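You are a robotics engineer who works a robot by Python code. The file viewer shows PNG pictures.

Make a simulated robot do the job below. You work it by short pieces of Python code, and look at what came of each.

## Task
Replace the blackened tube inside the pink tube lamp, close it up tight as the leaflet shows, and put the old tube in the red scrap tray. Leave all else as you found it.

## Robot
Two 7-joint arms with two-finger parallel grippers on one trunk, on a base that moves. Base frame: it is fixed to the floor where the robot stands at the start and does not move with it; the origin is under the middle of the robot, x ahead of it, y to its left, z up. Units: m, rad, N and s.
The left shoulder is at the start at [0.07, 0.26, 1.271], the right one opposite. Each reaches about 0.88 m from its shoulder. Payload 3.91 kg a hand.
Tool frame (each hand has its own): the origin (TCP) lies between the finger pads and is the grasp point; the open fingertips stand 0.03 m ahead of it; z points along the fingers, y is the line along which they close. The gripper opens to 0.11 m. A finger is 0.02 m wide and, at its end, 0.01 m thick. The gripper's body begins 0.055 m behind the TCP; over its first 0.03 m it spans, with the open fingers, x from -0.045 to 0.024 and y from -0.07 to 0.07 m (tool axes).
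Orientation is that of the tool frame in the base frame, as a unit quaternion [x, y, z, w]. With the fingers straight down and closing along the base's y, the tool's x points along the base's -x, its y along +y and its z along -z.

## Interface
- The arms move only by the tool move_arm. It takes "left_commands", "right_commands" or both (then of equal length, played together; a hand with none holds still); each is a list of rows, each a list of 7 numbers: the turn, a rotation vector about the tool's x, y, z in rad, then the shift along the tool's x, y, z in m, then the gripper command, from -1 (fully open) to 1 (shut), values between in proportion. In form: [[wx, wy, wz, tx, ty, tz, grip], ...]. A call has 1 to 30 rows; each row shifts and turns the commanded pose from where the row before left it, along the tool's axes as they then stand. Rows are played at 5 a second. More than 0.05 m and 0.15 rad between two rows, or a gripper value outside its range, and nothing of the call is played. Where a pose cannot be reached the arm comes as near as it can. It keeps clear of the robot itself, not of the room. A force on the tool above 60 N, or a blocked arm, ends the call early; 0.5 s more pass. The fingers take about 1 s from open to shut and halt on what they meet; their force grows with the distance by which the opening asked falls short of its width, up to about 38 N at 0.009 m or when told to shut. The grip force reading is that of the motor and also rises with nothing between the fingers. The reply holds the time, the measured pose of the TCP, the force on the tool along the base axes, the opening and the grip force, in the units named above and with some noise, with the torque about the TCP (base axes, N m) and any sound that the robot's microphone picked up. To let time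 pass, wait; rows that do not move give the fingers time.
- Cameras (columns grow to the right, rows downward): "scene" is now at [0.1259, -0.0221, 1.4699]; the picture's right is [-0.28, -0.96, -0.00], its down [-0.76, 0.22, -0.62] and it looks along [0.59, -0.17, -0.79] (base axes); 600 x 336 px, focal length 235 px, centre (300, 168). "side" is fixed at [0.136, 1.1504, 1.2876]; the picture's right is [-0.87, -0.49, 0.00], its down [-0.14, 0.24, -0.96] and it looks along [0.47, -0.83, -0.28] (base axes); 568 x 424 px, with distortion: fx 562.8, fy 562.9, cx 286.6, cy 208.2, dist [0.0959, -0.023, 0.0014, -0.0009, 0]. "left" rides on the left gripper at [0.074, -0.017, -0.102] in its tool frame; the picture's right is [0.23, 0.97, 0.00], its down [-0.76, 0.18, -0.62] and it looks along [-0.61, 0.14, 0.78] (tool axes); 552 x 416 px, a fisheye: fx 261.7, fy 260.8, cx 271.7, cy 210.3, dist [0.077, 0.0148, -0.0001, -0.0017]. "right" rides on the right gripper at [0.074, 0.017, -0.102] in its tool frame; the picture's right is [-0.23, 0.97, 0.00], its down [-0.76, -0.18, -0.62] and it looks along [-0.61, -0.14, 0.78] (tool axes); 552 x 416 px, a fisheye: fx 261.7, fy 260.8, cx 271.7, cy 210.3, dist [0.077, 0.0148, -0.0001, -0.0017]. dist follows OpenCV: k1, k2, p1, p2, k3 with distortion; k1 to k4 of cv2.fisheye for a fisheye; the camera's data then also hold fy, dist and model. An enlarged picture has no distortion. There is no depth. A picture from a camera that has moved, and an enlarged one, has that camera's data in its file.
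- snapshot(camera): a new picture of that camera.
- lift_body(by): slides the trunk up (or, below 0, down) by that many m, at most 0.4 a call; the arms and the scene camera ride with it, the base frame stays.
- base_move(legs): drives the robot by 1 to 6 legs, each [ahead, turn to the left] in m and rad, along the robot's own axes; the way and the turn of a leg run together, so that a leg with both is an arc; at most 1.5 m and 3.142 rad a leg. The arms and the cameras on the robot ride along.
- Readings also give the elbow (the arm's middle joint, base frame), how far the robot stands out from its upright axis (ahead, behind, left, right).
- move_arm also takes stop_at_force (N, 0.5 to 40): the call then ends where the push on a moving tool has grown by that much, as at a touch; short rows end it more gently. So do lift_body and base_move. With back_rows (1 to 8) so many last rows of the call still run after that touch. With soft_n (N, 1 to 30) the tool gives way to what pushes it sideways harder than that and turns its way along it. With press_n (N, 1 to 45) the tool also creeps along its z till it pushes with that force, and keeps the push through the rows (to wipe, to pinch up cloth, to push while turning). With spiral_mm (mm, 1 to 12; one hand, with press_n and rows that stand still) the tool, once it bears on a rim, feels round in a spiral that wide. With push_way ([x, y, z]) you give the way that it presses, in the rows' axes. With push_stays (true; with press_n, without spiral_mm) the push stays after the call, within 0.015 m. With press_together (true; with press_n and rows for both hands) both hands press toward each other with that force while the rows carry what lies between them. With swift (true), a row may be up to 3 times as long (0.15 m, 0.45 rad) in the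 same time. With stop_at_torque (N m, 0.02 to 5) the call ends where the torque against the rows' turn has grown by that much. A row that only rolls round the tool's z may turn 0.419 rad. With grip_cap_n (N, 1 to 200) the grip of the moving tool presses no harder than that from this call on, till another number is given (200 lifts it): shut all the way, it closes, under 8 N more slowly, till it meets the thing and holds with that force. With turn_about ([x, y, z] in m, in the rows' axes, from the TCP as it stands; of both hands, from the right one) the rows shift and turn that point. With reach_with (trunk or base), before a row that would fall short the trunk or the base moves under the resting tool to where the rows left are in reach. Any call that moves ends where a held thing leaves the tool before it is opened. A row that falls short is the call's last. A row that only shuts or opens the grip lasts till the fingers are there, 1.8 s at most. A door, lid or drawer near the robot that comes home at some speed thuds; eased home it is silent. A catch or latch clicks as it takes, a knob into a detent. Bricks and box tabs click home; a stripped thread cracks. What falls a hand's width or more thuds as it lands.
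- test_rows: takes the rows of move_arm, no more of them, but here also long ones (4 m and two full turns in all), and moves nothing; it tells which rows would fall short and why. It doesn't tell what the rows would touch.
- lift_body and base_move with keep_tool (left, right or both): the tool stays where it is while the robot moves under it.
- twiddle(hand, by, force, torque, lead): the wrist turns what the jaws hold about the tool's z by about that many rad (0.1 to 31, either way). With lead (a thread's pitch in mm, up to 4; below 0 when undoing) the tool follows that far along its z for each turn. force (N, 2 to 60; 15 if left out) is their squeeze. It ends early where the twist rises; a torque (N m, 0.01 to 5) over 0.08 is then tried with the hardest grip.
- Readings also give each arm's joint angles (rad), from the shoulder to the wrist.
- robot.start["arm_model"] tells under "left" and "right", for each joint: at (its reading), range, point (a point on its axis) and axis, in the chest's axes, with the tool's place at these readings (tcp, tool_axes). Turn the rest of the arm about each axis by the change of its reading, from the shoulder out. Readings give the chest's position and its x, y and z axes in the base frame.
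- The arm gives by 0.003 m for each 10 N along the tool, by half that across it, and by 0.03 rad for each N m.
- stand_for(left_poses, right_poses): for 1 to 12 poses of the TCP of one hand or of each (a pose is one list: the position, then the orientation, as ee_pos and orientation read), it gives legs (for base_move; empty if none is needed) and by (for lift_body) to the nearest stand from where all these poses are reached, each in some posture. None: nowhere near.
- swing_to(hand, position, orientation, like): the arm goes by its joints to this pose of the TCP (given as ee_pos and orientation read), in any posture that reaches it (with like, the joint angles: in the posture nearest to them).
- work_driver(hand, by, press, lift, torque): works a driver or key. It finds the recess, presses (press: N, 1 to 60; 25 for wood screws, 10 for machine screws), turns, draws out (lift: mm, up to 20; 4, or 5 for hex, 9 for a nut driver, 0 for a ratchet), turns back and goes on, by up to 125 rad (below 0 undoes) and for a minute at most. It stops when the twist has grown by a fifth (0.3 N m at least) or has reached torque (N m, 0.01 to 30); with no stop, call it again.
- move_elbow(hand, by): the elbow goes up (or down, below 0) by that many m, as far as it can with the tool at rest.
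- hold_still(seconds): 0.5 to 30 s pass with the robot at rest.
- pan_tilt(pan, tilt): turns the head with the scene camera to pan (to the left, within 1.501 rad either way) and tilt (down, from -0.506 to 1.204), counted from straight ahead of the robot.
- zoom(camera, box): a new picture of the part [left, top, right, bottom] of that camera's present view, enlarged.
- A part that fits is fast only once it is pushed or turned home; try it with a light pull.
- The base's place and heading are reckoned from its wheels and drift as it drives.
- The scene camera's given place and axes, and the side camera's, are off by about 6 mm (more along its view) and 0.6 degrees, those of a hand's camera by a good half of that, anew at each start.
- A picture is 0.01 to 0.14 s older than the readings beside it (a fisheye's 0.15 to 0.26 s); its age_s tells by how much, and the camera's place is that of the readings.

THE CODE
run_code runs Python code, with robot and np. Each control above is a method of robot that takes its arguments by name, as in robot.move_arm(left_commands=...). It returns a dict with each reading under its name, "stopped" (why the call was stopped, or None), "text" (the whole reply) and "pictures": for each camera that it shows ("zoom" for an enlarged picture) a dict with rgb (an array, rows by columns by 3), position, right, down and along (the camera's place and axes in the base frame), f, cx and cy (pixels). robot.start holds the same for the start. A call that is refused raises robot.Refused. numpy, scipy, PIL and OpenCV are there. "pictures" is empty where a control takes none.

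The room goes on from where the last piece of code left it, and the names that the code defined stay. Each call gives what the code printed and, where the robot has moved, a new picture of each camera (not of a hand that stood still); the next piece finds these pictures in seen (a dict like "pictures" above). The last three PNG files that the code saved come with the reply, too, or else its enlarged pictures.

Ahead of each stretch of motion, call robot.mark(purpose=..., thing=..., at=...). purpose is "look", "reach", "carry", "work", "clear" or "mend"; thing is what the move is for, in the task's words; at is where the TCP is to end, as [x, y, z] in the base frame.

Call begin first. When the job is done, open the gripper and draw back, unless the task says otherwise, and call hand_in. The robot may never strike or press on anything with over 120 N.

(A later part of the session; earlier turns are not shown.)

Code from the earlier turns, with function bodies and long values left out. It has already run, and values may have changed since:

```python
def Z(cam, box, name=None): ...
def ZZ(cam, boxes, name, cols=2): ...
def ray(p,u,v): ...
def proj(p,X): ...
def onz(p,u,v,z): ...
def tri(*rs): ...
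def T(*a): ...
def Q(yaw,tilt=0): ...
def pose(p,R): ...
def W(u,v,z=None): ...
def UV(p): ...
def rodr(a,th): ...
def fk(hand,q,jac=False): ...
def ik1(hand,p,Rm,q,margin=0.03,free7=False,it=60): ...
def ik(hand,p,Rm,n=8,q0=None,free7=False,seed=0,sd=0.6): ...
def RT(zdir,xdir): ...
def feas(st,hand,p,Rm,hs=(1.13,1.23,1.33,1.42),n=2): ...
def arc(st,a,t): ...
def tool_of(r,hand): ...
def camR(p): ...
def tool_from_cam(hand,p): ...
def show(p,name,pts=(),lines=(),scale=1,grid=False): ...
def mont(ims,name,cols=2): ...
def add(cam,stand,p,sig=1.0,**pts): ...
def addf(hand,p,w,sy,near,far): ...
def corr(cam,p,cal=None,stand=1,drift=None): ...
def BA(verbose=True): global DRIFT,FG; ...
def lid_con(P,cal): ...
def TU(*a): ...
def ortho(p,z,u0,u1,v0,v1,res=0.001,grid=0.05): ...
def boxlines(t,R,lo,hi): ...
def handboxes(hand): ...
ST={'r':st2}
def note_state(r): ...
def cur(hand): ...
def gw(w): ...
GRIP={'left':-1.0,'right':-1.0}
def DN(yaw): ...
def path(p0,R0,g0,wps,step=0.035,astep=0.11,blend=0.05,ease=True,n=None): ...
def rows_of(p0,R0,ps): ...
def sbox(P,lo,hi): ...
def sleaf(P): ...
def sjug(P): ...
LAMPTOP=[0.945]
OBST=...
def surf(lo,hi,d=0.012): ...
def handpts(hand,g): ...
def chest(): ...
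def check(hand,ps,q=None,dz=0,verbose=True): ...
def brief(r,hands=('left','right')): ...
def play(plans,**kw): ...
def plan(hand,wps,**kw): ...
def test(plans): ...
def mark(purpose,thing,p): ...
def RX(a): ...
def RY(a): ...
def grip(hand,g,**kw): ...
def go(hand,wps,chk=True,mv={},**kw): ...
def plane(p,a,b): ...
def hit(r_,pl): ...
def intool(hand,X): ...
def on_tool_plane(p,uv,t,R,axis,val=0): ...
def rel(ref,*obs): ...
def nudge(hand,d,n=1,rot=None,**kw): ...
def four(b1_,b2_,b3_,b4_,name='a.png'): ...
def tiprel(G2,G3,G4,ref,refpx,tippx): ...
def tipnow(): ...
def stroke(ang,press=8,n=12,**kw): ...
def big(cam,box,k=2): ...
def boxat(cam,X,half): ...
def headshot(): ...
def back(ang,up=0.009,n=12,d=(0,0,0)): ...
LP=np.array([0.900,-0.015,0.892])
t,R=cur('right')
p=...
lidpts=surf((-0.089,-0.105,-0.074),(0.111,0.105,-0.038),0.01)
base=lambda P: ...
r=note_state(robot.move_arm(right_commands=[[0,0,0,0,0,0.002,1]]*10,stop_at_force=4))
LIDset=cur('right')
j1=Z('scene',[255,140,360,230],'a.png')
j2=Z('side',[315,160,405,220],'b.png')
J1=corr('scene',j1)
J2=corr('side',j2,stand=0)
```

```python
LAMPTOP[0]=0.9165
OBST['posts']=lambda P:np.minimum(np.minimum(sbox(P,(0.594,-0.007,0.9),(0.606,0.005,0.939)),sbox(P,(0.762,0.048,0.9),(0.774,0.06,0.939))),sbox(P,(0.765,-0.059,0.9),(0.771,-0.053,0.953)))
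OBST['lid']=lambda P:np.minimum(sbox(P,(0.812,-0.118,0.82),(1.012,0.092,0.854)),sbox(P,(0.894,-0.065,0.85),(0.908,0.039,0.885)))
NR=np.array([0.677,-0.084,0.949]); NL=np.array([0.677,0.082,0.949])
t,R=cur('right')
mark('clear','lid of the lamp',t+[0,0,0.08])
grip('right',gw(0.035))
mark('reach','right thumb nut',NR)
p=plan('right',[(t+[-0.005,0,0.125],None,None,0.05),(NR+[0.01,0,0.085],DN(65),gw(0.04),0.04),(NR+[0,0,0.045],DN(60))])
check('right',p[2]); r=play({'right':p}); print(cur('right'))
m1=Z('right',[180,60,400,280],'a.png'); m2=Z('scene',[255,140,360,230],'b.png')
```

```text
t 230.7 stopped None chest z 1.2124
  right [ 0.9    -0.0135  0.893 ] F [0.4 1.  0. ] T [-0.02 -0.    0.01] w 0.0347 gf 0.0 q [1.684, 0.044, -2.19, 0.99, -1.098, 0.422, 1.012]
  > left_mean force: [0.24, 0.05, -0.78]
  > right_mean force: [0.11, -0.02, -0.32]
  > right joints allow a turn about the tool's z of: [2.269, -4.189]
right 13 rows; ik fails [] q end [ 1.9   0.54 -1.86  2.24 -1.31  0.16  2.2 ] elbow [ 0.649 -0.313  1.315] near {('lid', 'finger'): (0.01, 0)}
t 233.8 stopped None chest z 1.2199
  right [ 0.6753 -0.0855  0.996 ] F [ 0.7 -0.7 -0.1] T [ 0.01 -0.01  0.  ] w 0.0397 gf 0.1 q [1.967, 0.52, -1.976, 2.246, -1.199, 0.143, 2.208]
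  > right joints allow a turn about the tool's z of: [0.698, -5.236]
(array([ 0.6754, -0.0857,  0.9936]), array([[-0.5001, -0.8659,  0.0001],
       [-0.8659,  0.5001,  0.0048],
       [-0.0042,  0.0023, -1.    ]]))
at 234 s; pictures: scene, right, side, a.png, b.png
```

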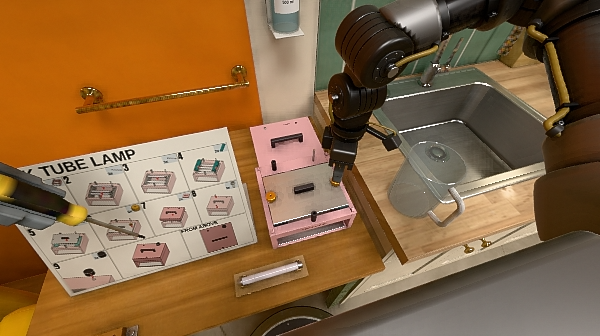

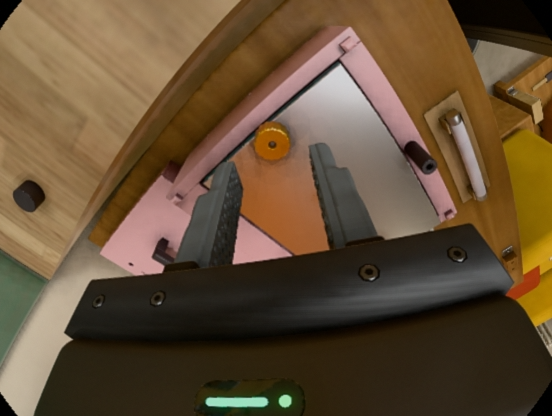

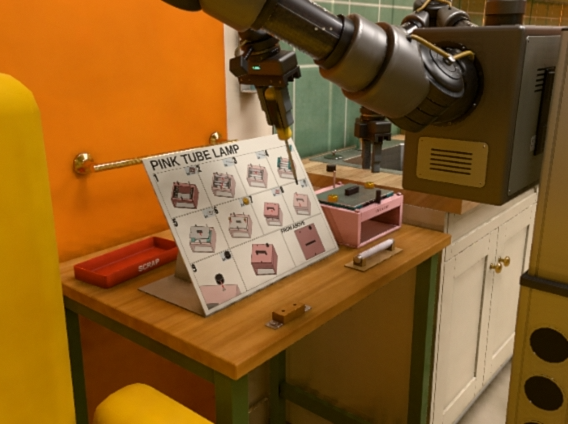

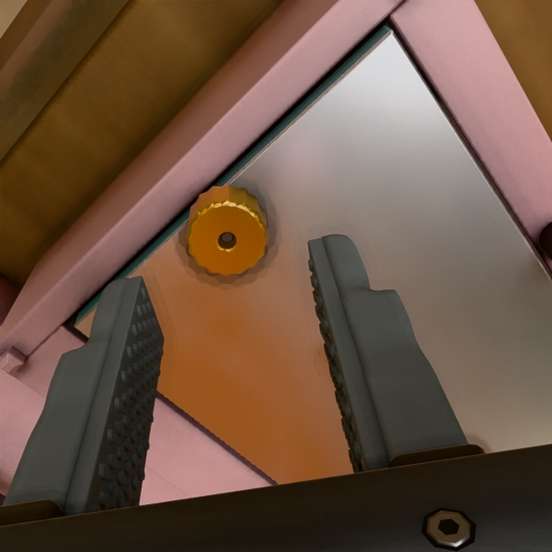

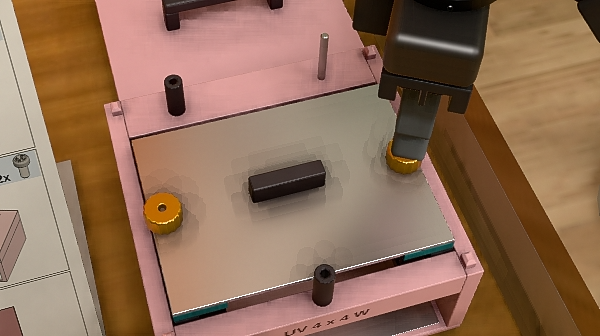

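```python
M1=corr('right',m1); X=UV(onz(M1,227,240,0.9297)); print(X, TU((M1,227,240),(J1,407,142),(J2,343,164)),TU((M1,391,27),(J1,455,234),(J2,495,217)))
NR=np.array([X[0],X[1],0.949])
go('right',[(NR,DN(60),gw(0.034))],step=0.018)
m3=Z('right',[200,100,360,260]); t,R=cur('right'); M3=corr('right',m3)
show(M3,'a.png',[W(*(t+R@np.array([0,0,t[2]-0.9297])))])
```

```text
[ 0.6772 -0.0852  0.9297] (array([ 0.6771, -0.0849,  0.9293]), [0.0003, 0.0006, 0.0004]) (array([ 0.6103, -0.0939,  0.9156]), [0.0008, 0.001, 0.0006])
right 5 rows; ik fails [] q end [ 1.86  0.51 -2.03  2.21 -1.17  0.03  2.17] elbow [ 0.659 -0.301  1.306] near {('jug', 'cam'): (0.024, 2), ('lamp', 'finger'): (0.002, 4)}
t 235.1 stopped None chest z 1.22
  right [ 0.6777 -0.0851  0.9511] F [-0.3 -0.8  2.8] T [-0.09  0.06  0.  ] w 0.0347 gf 0.0 q [1.857, 0.506, -2.012, 2.206, -1.183, 0.028, 2.176]
  > right joints allow a turn about the tool's z of: [0.698, -5.061]
  now [ 0.6794 -0.0854  0.9487] z [ 0.0007  0.0036 -1.    ] x [-0.5013 -0.8653 -0.0034]
at 235 s; pictures: scene, right, side, a.png
```

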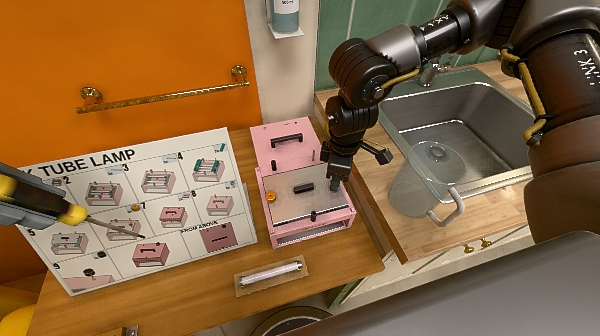

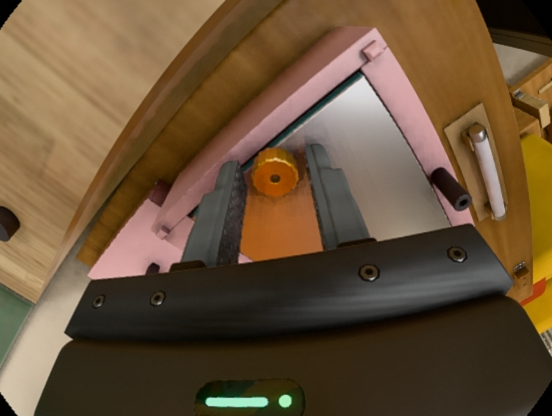

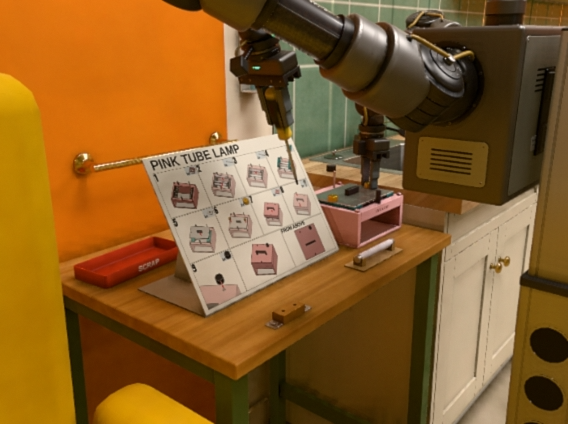

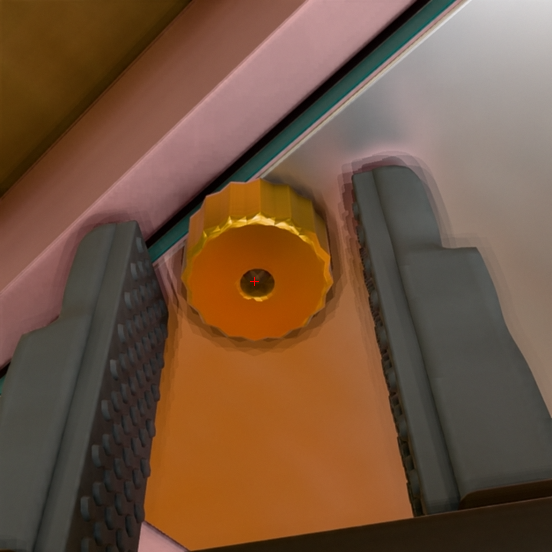

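```python
r=note_state(robot.hold_still(seconds=0.5)); brief(r,['right']); print(cur('right')[0])
```

```text
t 235.6 stopped None chest z 1.2199
  right [ 0.6777 -0.0851  0.9511] F [-0.2 -2.4  3.9] T [-0.06  0.04  0.02] w 0.0347 gf 0.1 q [1.857, 0.506, -2.012, 2.206, -1.183, 0.028, 2.175]
  > left_mean force: [-0.04, -0.09, -0.98]
  > right_mean force: [-0.57, -1.81, 3.67]
[ 0.6795 -0.0853  0.9488]
at 236 s; pictures: scene, side
```

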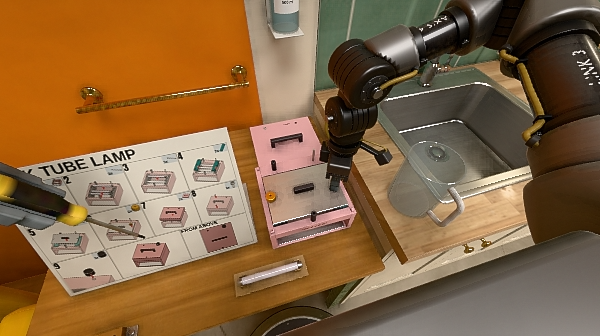

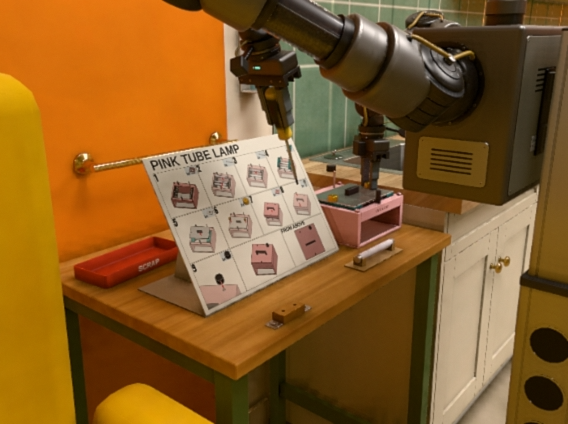

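```python
nudge('right',[0,0,0.003])
NRg=cur('right'); print(NRg)
mark('work','right thumb nut',NRg[0])
r=note_state(robot.twiddle(hand='right',by=-3.0,force=30,lead=-0.8)); brief(r,['right']); t,R=cur('right'); print(t,np.degrees(np.arctan2(-R[1,0],-R[0,0])))
m3=Z('right',[200,100,360,260],'a.png'); m4=Z('side',[350,170,390,200],'b.png')
```

```text
t 236.0 stopped None chest z 1.2212
  right [ 0.6777 -0.0845  0.9528] F [-0.2  0.8  0. ] T [ 0.01 -0.03 -0.01] w 0.0344 gf 0.1 q [1.861, 0.506, -2.009, 2.206, -1.183, 0.033, 2.175]
  > right joints allow a turn about the tool's z of: [0.698, -5.061]
(array([ 0.6772, -0.085 ,  0.95  ]), array([[-0.5001, -0.8659,  0.    ],
       [-0.8659,  0.5001,  0.0043],
       [-0.0037,  0.0021, -1.    ]]))
t 245.9 stopped None chest z 1.2213
  right [ 0.6764 -0.0847  0.9522] F [-0.7  0.2  0.1] T [-0.02  0.02  0.04] w 0.038 gf 0.0 q [1.841, 0.51, -1.979, 2.21, -1.216, 0.03, -0.826]
  > left_mean force: [-0.12, 0.15, -0.88]
  > right_mean force: [-0.22, -0.05, 0.03]
  > fingers rolled: -3.002
  > strokes: 2
[ 0.6774 -0.0847  0.9512] -127.77653653663549
at 246 s; pictures: scene, right, side, a.png, b.png
```

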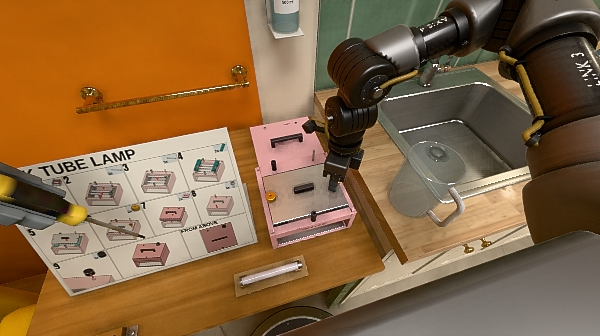

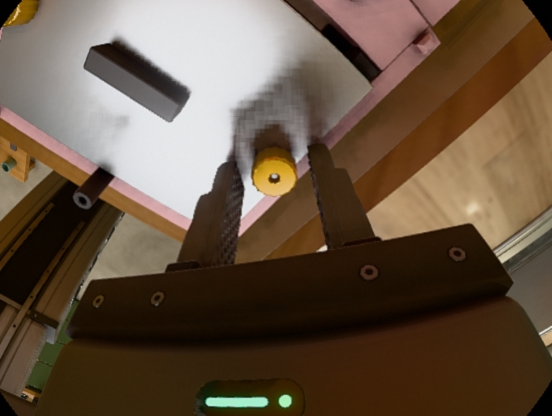

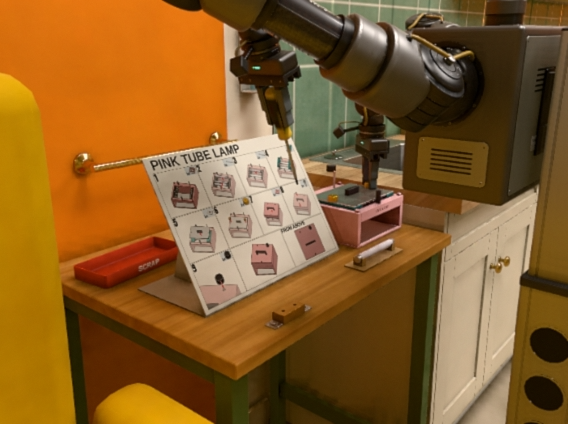

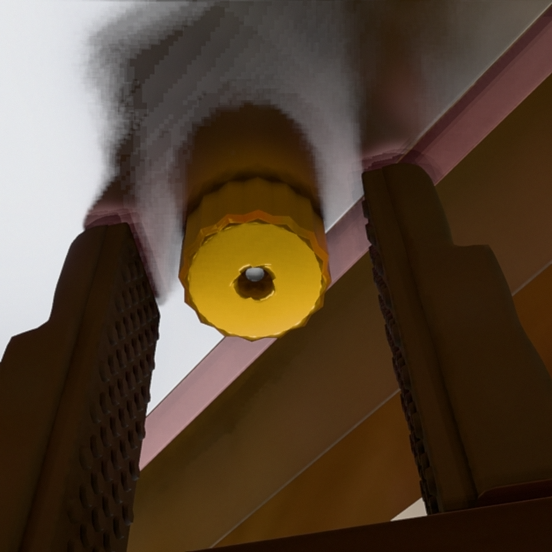

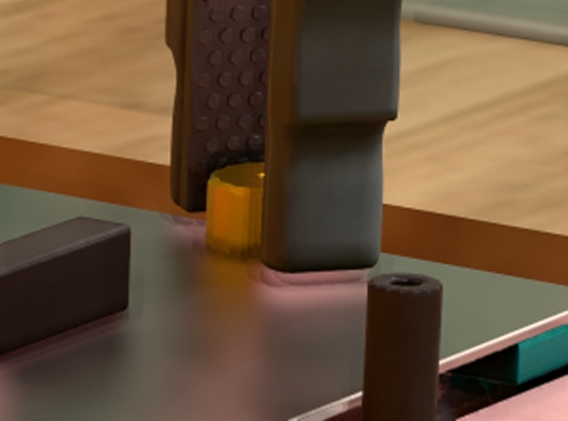

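```python
r=note_state(robot.twiddle(hand='right',by=-28.0,force=15,lead=-0.8)); brief(r,['right']); t,R=cur('right'); print(t,np.degrees(np.arctan2(-R[1,0],-R[0,0])))
m3=Z('right',[200,100,360,260],'a.png'); m4=Z('side',[350,165,390,195],'b.png')
```

```text
t 314.6 stopped it has come off its thread and is still held chest z 1.2211
  right [ 0.6765 -0.0858  0.958 ] F [ 0.2 -0.2 -0.3] T [ 0.02  0.02 -0.04] w 0.0243 gf 14.5 q [1.737, 0.552, -1.789, 2.217, -1.379, 0.026, -2.585]
  > fingers rolled: -17.453
  > strokes: 7
  > stopped: it has come off its thread and is still held
[ 0.6775 -0.0841  0.9578] -27.231266155789324
at 315 s; pictures: scene, right, side, a.png, b.png
```

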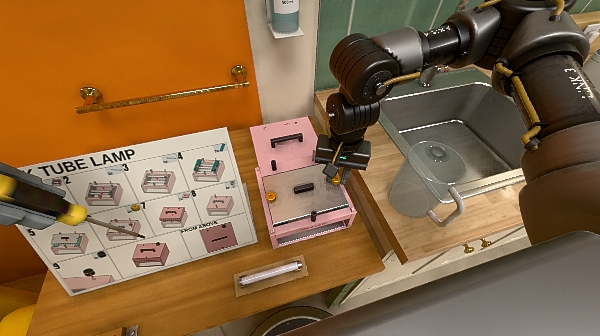

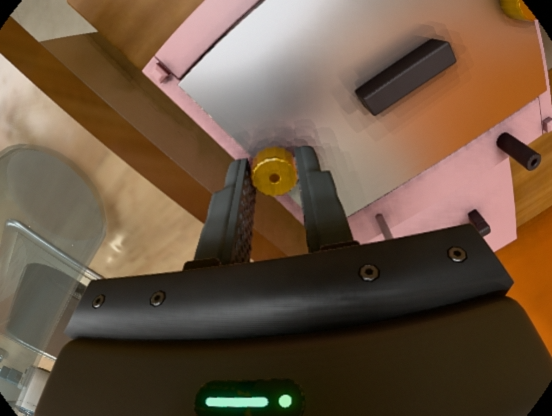

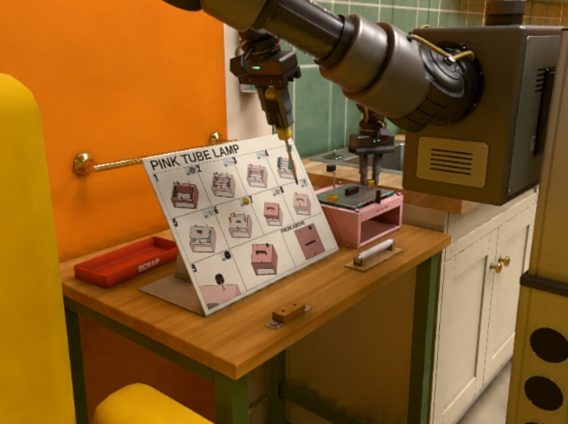

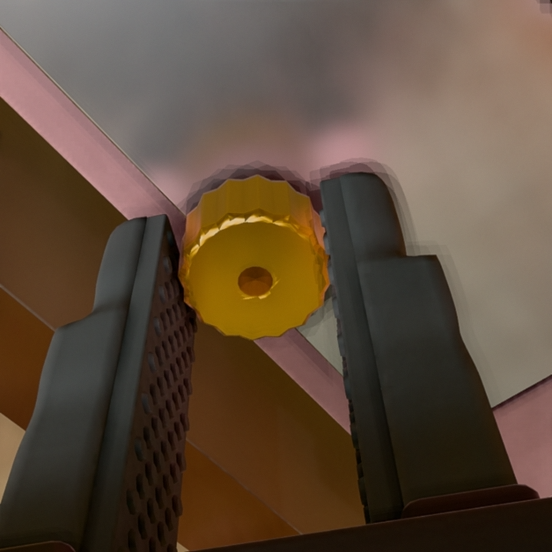

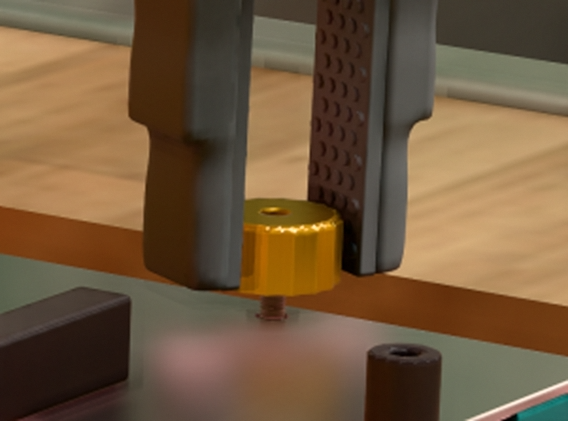

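```python
NRoff=cur('right'); t,R=NRoff
N1=np.array([0.872,-0.268,0.941])
mark('carry','right thumb nut',N1)
p=plan('right',[(t+[0,0,0.03],None,None,0.008),((0.72,-0.13,1.02),DN(290),None,0.03),((0.83,-0.23,1.01),DN(220),None,0.03),(N1+[0,0,0.045],DN(185),None,0.02),(N1+[0,0,0.008],DN(180))],astep=0.135,step=0.025)
check('right',p[2]); test({'right':p})
r=play({'right':p})
def down(hand,d=0.02,f=3,st=0.002):
    r=note_state(robot.move_arm(**{hand+'_commands':[[0,0,0,0,0,st,GRIP[hand]]]*int(round(d/st))},stop_at_force=f)); brief(r,[hand]); print('  now',cur(hand)[0]); return r
GRIP['right']
```

```text
right 24 rows; ik fails [] q end [ 1.68  0.62 -1.86  1.15 -1.4   0.18 -1.04] elbow [ 0.649 -0.339  1.249] near {('lamp', 'finger'): (0.019, 0), ('counter', 'finger'): (0.011, 23)}
every row is in reach
t 319.9 stopped None chest z 1.2217
  right [ 0.8723 -0.2664  0.9515] F [ 0.3 -0.3  0. ] T [0.03 0.02 0.02] w 0.0343 gf 0.1 q [1.777, 0.602, -2.079, 1.208, -1.258, 0.297, -0.963]
  > right joints allow a turn about the tool's z of: [4.014, -2.269]
at 320 s; pictures: scene, right, side
```

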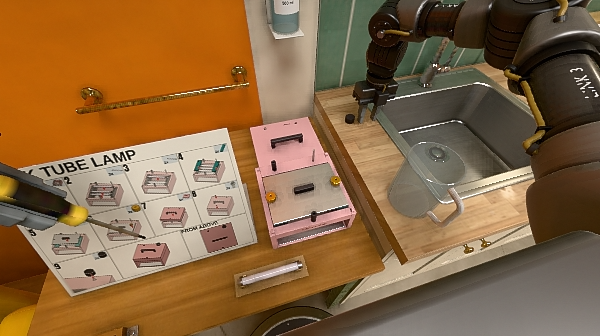

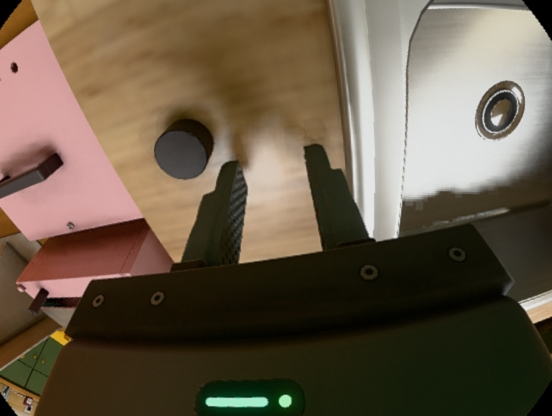

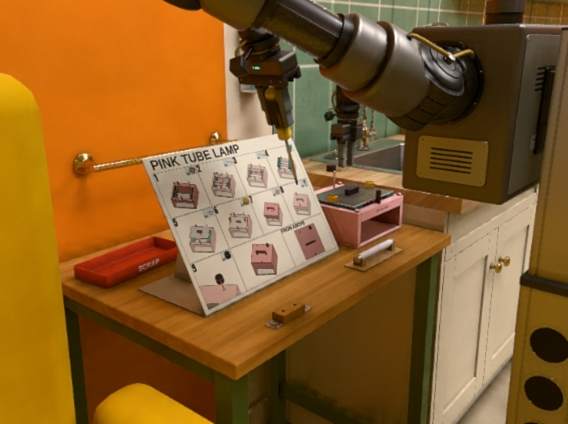

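```python
m4=Z('side',[350,165,390,195],'b.png'); m5=Z('scene',[315,165,355,195],'a.png')
M4=corr('side',m4,stand=0); M5=corr('scene',m5)
print(proj(M4,W(0.677,-0.0849,0.9297)),proj(M5,W(0.677,-0.0849,0.9297)))
```

```text
[274.8641 247.1897] [307.4583 166.2364]
at 320 s; pictures: b.png, a.png
```

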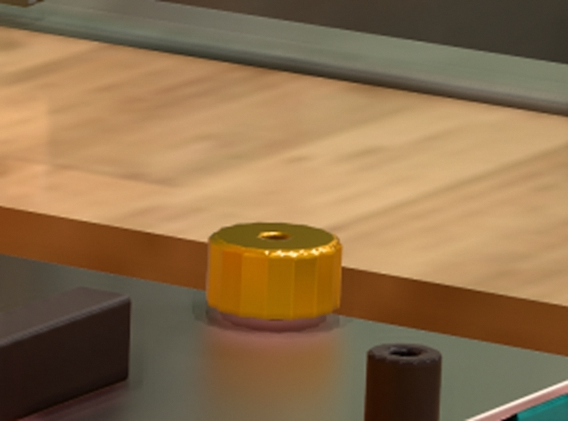

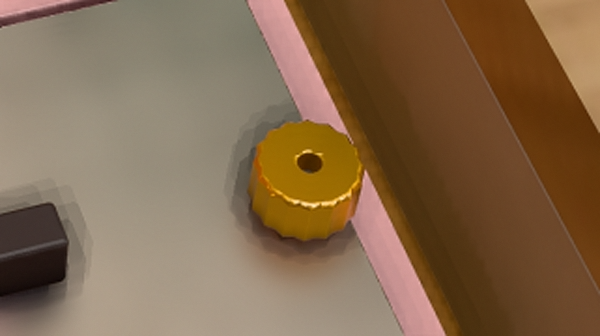

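```python
NR=np.array([0.6772,-0.0849,0.953])
mark('mend','right thumb nut',NR)
t,R=cur('right')
go('right',[(t+[-0.01,0,0.055],None,None,0.03),(NR+[0.005,0,0.055],DN(180),gw(0.036),0.03),(NR,DN(180))],step=0.03)
t,R=cur('right'); m3=Z('right',[200,100,360,260]); M3=corr('right',m3)
show(M3,'a.png',[W(*(t+R@np.array([0,0,t[2]-0.932])))])
```

```text
right 14 rows; ik fails [] q end [ 1.76  0.54 -1.87  2.2  -1.32  0.02  0.07] elbow [ 0.66  -0.311  1.279] near {('counter', 'finger'): (0.021, 0), ('lamp', 'finger'): (0.006, 13)}
t 323.2 stopped None chest z 1.2219
  right [ 0.6776 -0.0862  0.954 ] F [-0.4 -0.6  0. ] T [-0.02  0.03 -0.02] w 0.0354 gf 0.0 q [1.871, 0.504, -2.032, 2.211, -1.168, 0.028, 0.08]
  > right joints allow a turn about the tool's z of: [2.793, -2.967]
  now [ 0.6785 -0.0856  0.9518] z [ 0.0036 -0.0023 -1.    ] x [1.     0.0045 0.0036]
at 323 s; pictures: scene, right, side, a.png
```

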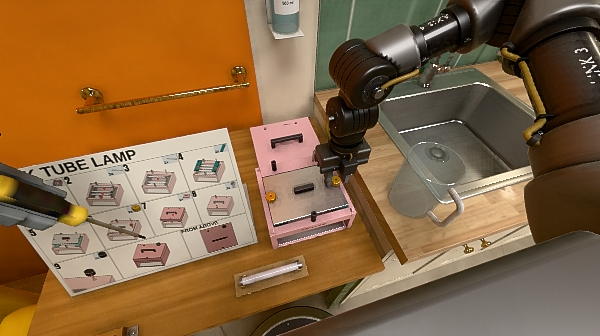

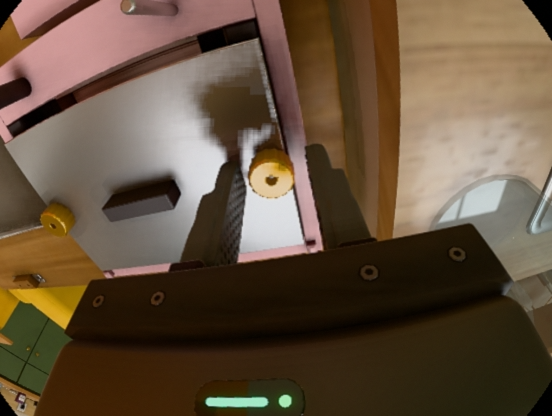

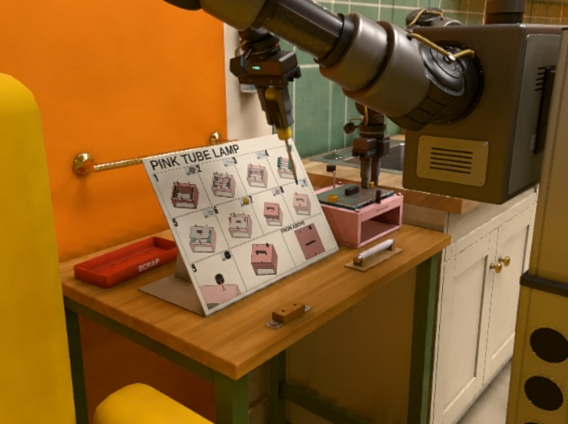

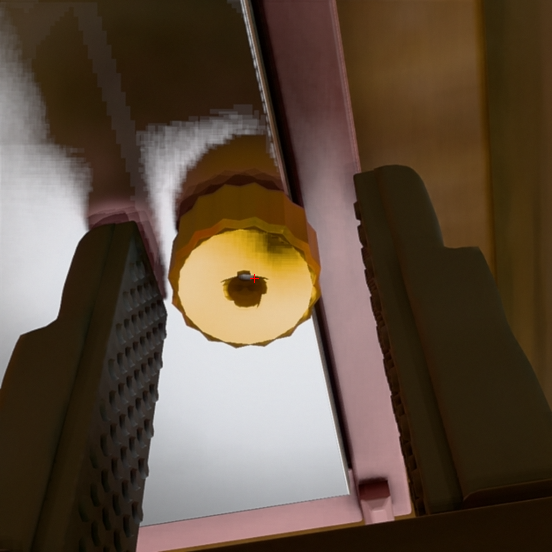

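```python
e=on_tool_plane(M3,(245,290),t,R,2,t[2]-0.932); print(e)
r=note_state(robot.move_arm(right_commands=[[0,0,0,float(e[0]),float(e[1]),-0.001,gw(0.032)],[0,0,0,0,0,0,1]],grip_cap_n=15)); GRIP['right']=1.0; brief(r,['right'])
NRg=cur('right'); print(NRg[0])
r=note_state(robot.move_arm(right_commands=[[0,0,0,0,0,-0.004,1]]*4,stop_at_force=6)); brief(r,['right'])
if not r['stopped'] and r['right_grip_width']>0.02:
    t,R=cur('right'); mark('carry','right thumb nut',N1)
    go('right',[(t+[0.003,0,0.04],None,None,0.025),(N1+[-0.005,0,0.06],DN(180),None,0.03),(N1+[0,0,0.008],DN(180))],step=0.03)
    down('right',0.016,3)
m3=Z('right',[200,100,360,260],'a.png')
```

```text
[-0.0017 -0.002   0.0198]
t 324.3 stopped None chest z 1.2218
  right [ 0.6752 -0.0846  0.9554] F [ 0.2 -1.  -0.1] T [-0.02 -0.01 -0.03] w 0.0239 gf 13.3 q [1.874, 0.499, -2.026, 2.217, -1.169, 0.031, 0.089]
  > right joints allow a turn about the tool's z of: [2.793, -2.967]
[ 0.6762 -0.0844  0.9529]
t 325.3 stopped stopped in row 2 (right hand): the force on the tool changed by as much as was asked; the commanded pose now lies on the row's line, as far along as the tool got chest z 1.222
  right [ 0.6748 -0.0835  0.9553] F [-0.5 -2.   2.9] T [-0.02 -0.01 -0.01] w 0.0239 gf 13.5 q [1.874, 0.501, -2.025, 2.217, -1.173, 0.033, 0.089]
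  > right joints allow a turn about the tool's z of: [2.793, -2.967]
  > stopped in row 2 (right hand): the force on the tool changed by as much as was asked; the commanded pose now lies on the row's line, as far along as the tool got
at 325 s; pictures: scene, right, side, a.png
```

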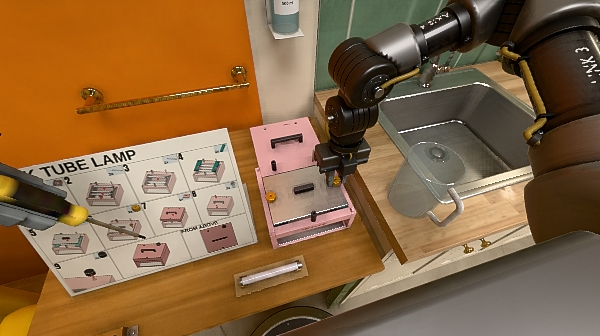

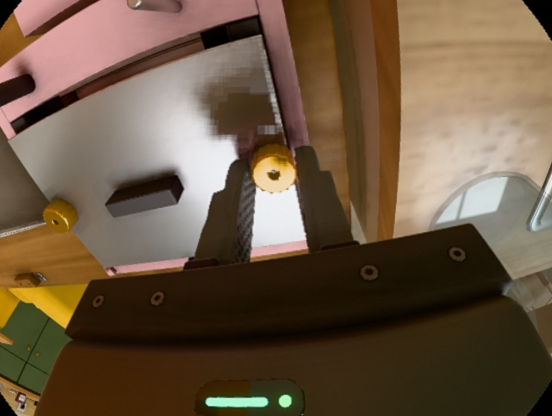

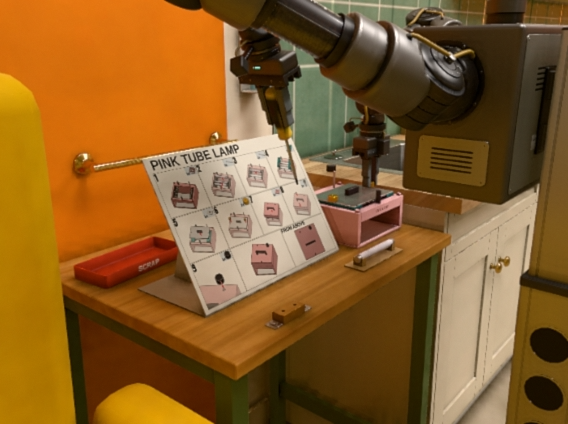

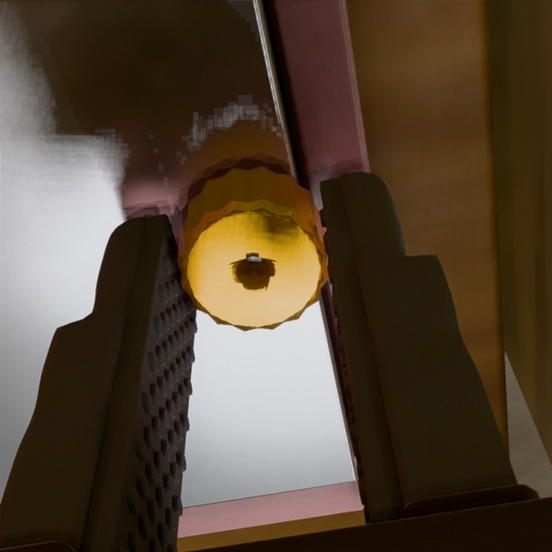

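```python
mark('work','right thumb nut',cur('right')[0]+[0,0,0.016])
r=note_state(robot.move_arm(right_commands=[[0,0,-0.39,0,0,0,1]]*4)); brief(r,['right'])
r=note_state(robot.move_arm(right_commands=[[0,0,0,0,0,-0.004,1]]*4,stop_at_force=7)); brief(r,['right']); print(cur('right')[0])
m3=Z('right',[200,100,360,260],'a.png'); m4=Z('side',[350,160,390,195],'b.png')
```

```text
t 326.5 stopped None chest z 1.2202
  right [ 0.676  -0.0839  0.9542] F [ 5.8 -1.8  0.8] T [-0.02 -0.11 -0.09] w 0.0242 gf 14.3 q [1.894, 0.49, -2.046, 2.222, -1.155, 0.035, -1.457]
  > right joints allow a turn about the tool's z of: [4.363, -1.571]
t 327.5 stopped stopped in row 3 (right hand): the force on the tool changed by as much as was asked; the commanded pose now lies on the row's line, as far along as the tool got chest z 1.2194
  right [ 0.6759 -0.0845  0.9561] F [ 0.7 -1.3  2.2] T [-0.02 -0.06 -0.01] w 0.0241 gf 13.1 q [1.895, 0.49, -2.042, 2.22, -1.157, 0.045, -1.463]
  > right joints allow a turn about the tool's z of: [4.363, -1.571]
  > stopped in row 3 (right hand): the force on the tool changed by as much as was asked; the commanded pose now lies on the row's line, as far along as the tool got
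[ 0.6757 -0.0843  0.9553]
at 327 s; pictures: scene, right, side, a.png, b.png
```

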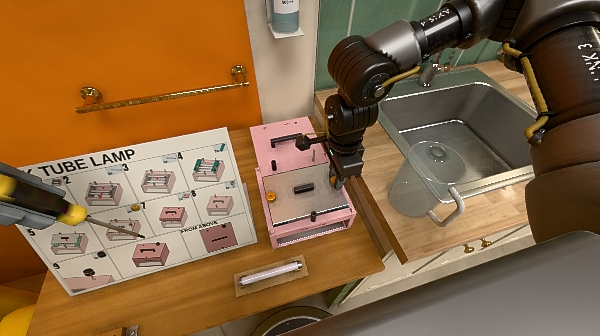

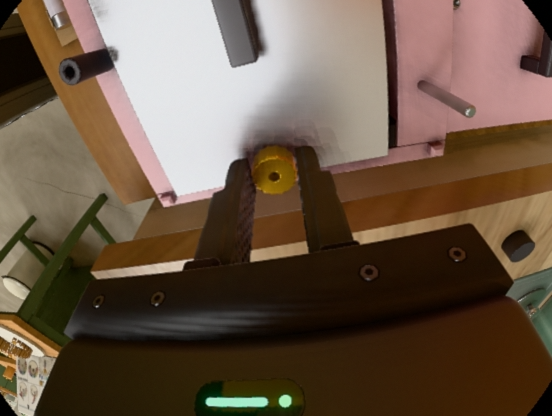

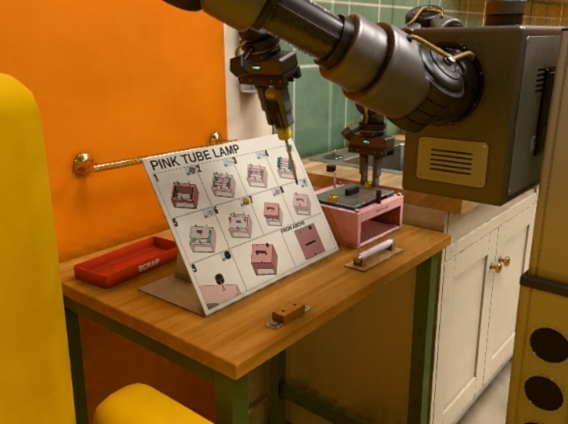

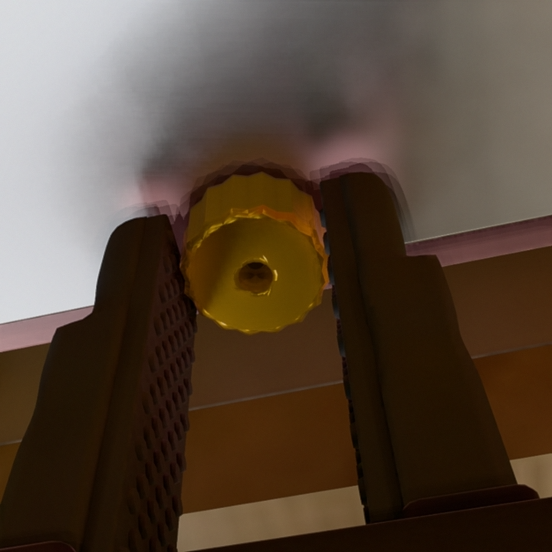

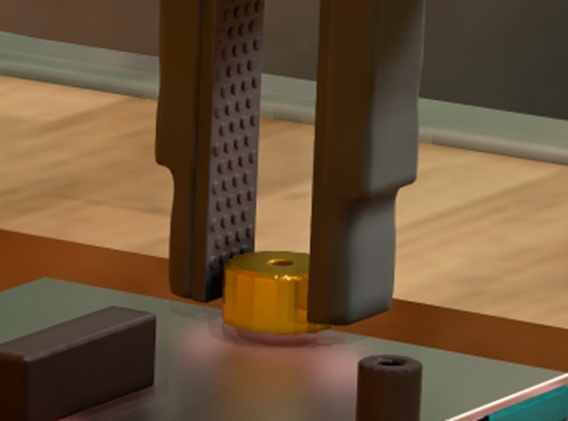

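```python
M4=corr('side',m4,stand=0); M3=corr('right',m3)
for zz in (0.9297,0.932,0.934,0.936): print(zz,proj(M4,W(0.677,-0.0849,zz)))
t,R=cur('right'); print(t,R)
print(TU((M4,282,262),(M3,255,277)))
print(ST['r']['text'])
```

```text
0.9297 [276.1936 271.6953]
0.932 [276.6366 261.4746]
0.934 [277.0222 252.5796]
0.936 [277.4081 243.6778]
[ 0.6757 -0.0843  0.9553] [[ 0.0082  1.     -0.0022]
 [ 1.     -0.0082 -0.0022]
 [-0.0022 -0.0022 -1.    ]]
(array([ 0.6757, -0.0858,  0.9321]), [0.0004, 0.0004])
time: 327.5
left_ee_pos: [0.6624, 0.2543, 1.1695]
left_orientation: [0.76, 0.626, -0.136, 0.108]
left_ft_force: [0.4, 0.6, -1.0]
left_wrist_torque: [0.01, 0.02, -0.02]
left_grip_width: 0.0285
left_grasp_force: 38.0
left_joint angles: [2.395, 1.002, -1.799, 2.409, -1.136, 0.681, 1.616]
left_elbow: [0.5991, 0.5792, 1.3838]
right_ee_pos: [0.6495, -0.2052, 0.9561]
right_orientation: [0.77, 0.638, -0.002, 0.003]
right_ft_force: [0.5, -1.4, 2.2]
right_wrist_torque: [-0.03, -0.06, -0.01]
right_grip_width: 0.0241
right_grasp_force: 13.1
right_joint angles: [1.895, 0.49, -2.042, 2.22, -1.157, 0.045, -1.463]
right_elbow: [0.592, -0.411, 1.3186]
right joints allow a turn about the tool's z of: [4.363, -1.571]
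trunk travel left (down, up): [-0.729, 0.211]
robot x, y, heading: [0.2697, 0.072, -0.184]
stands out: [0.477, 0.284, 0.633, 0.489]
chest position: [0.273, 0.0691, 1.2194]
chest axes: [[0.9837, -0.18, -0.0005], [0.18, 0.9837, 0.0], [0.0005, -0.0001, 1.0]]
head pan, tilt: [-0.283, 0.908]
stopped in row 3 (right hand): the force on the tool changed by as much as was asked; the commanded pose now lies on the row's line, as far along as the tool got
at 327 s; pictures: none, as the robot has not moved
```

```python
t,R=cur('right'); dl_=R.T@np.array([0.0003,-0.0005,0])
r=note_state(robot.move_arm(right_commands=[[0,0,0,float(dl_[0]),float(dl_[1]),-0.0018,1]]+[[0,0,-0.33,0,0,-0.0004,1]]*4)); brief(r,['right']); print(cur('right')[0])
m3=Z('right',[200,100,360,260],'a.png'); m4=Z('side',[350,160,390,195],'b.png')
```

```text
t 328.9 stopped None chest z 1.2181
  right [ 0.6739 -0.0835  0.9598] F [ 1.2 -1.  -1.9] T [-0.01 -0.06  0.06] w 0.0239 gf 12.7 q [1.923, 0.49, -2.065, 2.232, -1.131, 0.052, -2.773]
  > right joints allow a turn about the tool's z of: [5.76, -0.175]
[ 0.6754 -0.0851  0.9579]
at 329 s; pictures: scene, right, side, a.png, b.png
```

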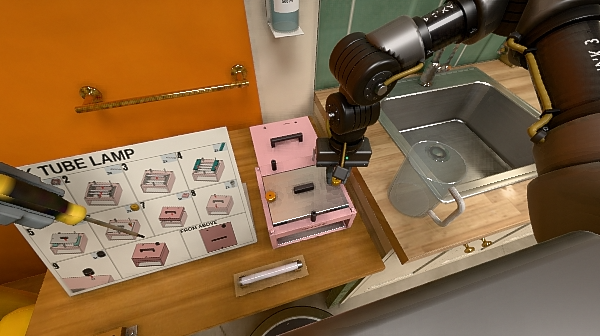

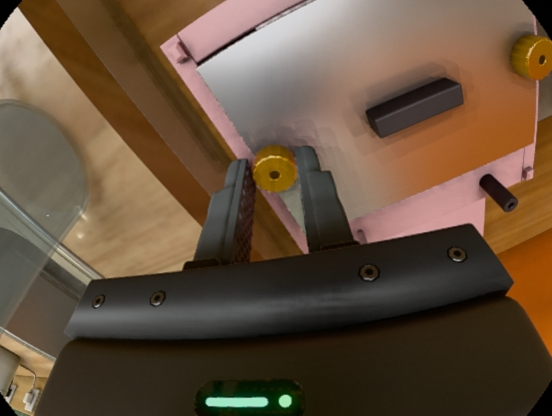

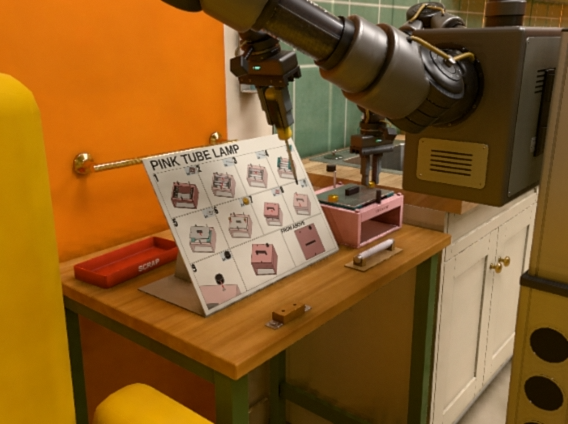

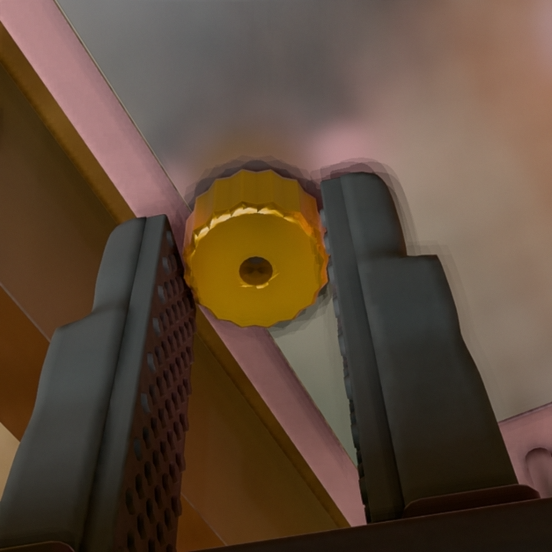

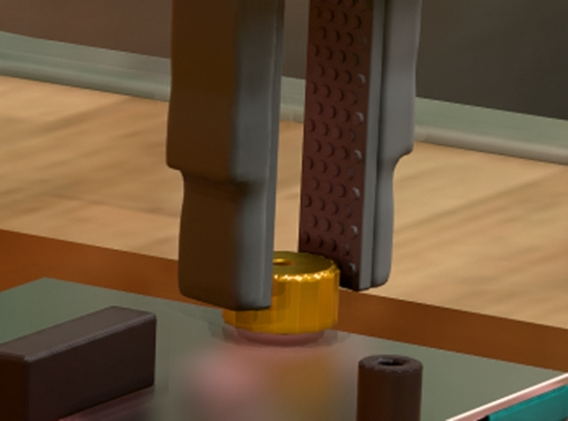

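```python
mark('mend','right thumb nut',NR)
grip('right',gw(0.034))
t,R=cur('right')
p=plan('right',[((0.6768,-0.0852,0.9525),DN(344))],n=2); r=play({'right':p})
r=note_state(robot.twiddle(hand='right',by=-8.0,force=25,lead=-0.8)); brief(r,['right']); t,R=cur('right'); print(t,np.degrees(np.arctan2(-R[1,0],-R[0,0])))
GRIP['right']=1.0 if r['right_grasp_force']>5 else gw(r['right_grip_width'])
m3=Z('right',[200,100,360,260],'a.png'); m4=Z('side',[350,160,390,195],'b.png')
```

```text
t 329.4 stopped None chest z 1.2182
  right [ 0.674  -0.0833  0.9597] F [-0.1  0.2  1.5] T [-0.   -0.03  0.03] w 0.034 gf 0.0 q [1.922, 0.49, -2.065, 2.229, -1.131, 0.052, -2.775]
  > left_mean force: [0.2, -0.04, -1.06]
  > right_mean force: [0.13, -0.32, -0.33]
  > right joints allow a turn about the tool's z of: [5.76, -0.175]
t 330.3 stopped None chest z 1.2182
  right [ 0.6744 -0.0845  0.9536] F [ 0.3 -0.2  0.7] T [-0.01  0.01  0.03] w 0.034 gf 0.1 q [1.908, 0.49, -2.066, 2.217, -1.127, 0.052, -2.77]
  > right joints allow a turn about the tool's z of: [5.76, -0.175]
t 380.3 stopped None chest z 1.2163
  right [ 0.676  -0.0844  0.955 ] F [ 0.2 -0.5  0.1] T [ 0.05  0.01 -0.01] w 0.0373 gf 0.0 q [1.669, 0.564, -1.689, 2.211, -1.459, 0.03, -1.33]
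  > left_mean force: [0.19, 0.21, -0.48]
  > right_mean force: [-0.03, -0.02, 0.0]
  > fingers rolled: -7.994
  > strokes: 5
[ 0.6766 -0.0853  0.9534] -99.49805194880814
at 380 s; pictures: scene, right, side, a.png, b.png
```

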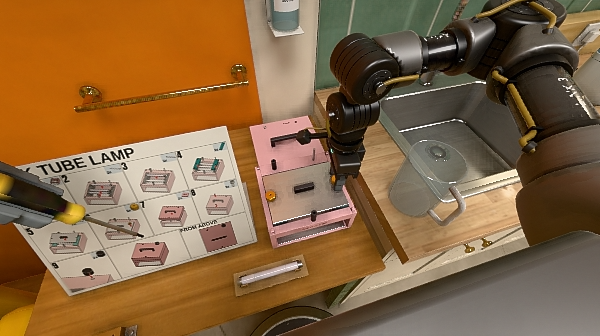

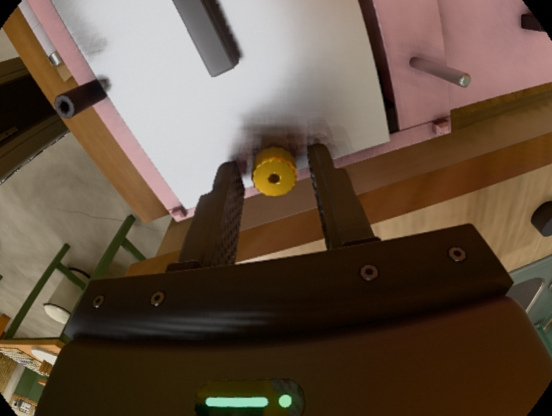

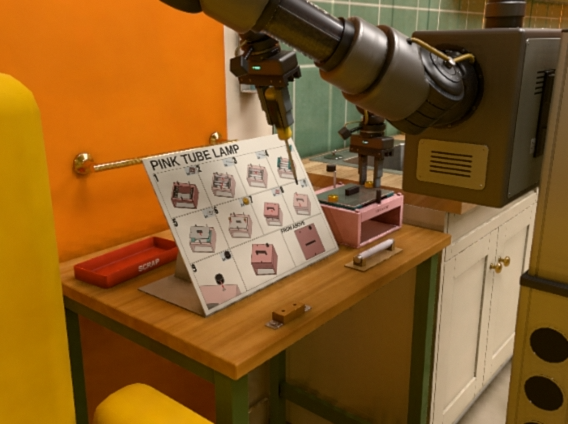

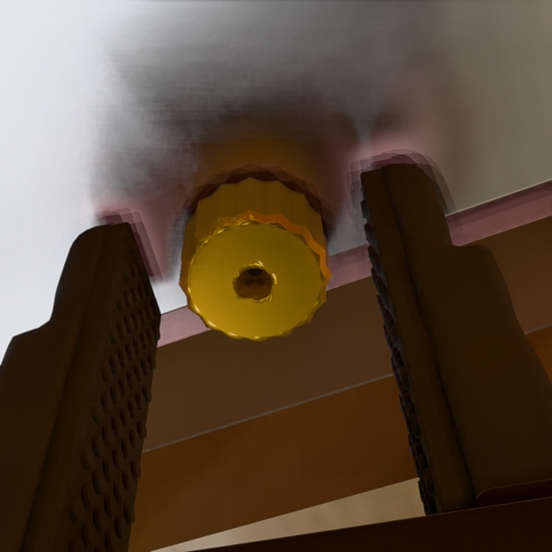

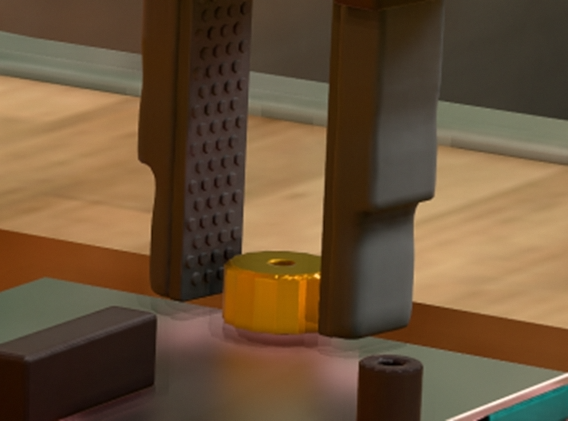

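```python
def mv(hand,rows,**kw):
    r=note_state(robot.move_arm(**{hand+'_commands':[[float(x) for x in row] for row in rows]},**kw)); GRIP[hand]=float(rows[-1][6]); return r
def fl(r,hand='right'):
    m=r.get(hand+'_mean force'); print('z',round(cur(hand)[0][2],4),'F',UV(np.array(m if m is not None else r[hand+'_ft_force'])).round(1),'T',UV(np.array(r[hand+'_wrist_torque'])).round(2),'w',r[hand+'_grip_width'],'gf',r[hand+'_grasp_force'],r['stopped'],r.get('heard',''))
r=mv('right',[[0,0,0,0,0,0,1]],grip_cap_n=200); fl(r)
for k in range(3):
    r=mv('right',[[0,0,0,0,0,-0.0012,1],[0,0,0,0,0,0,1],[0,0,0,0,0,0,1],[0,0,0,0,0,0,1]]); fl(r)
m3=Z('right',[200,100,360,260],'a.png'); m4=Z('side',[350,160,390,195],'b.png')
```

```text
z 0.9534 F [-0.3  0.1 -0.1] T [ 0.02  0.01 -0.03] w 0.0234 gf 37.8 None 
z 0.9534 F [-0.9  0.2 -0. ] T [ 0.   -0.01 -0.01] w 0.0234 gf 38.1 None 
z 0.957 F [-0.3  0.1 -0.4] T [ 0.    0.   -0.05] w 0.0234 gf 38.0 None 
z 0.9585 F [-0.4  0.  -0.7] T [ 0.02 -0.03  0.04] w 0.0234 gf 37.7 None
at 385 s; pictures: scene, right, side, a.png, b.png
```

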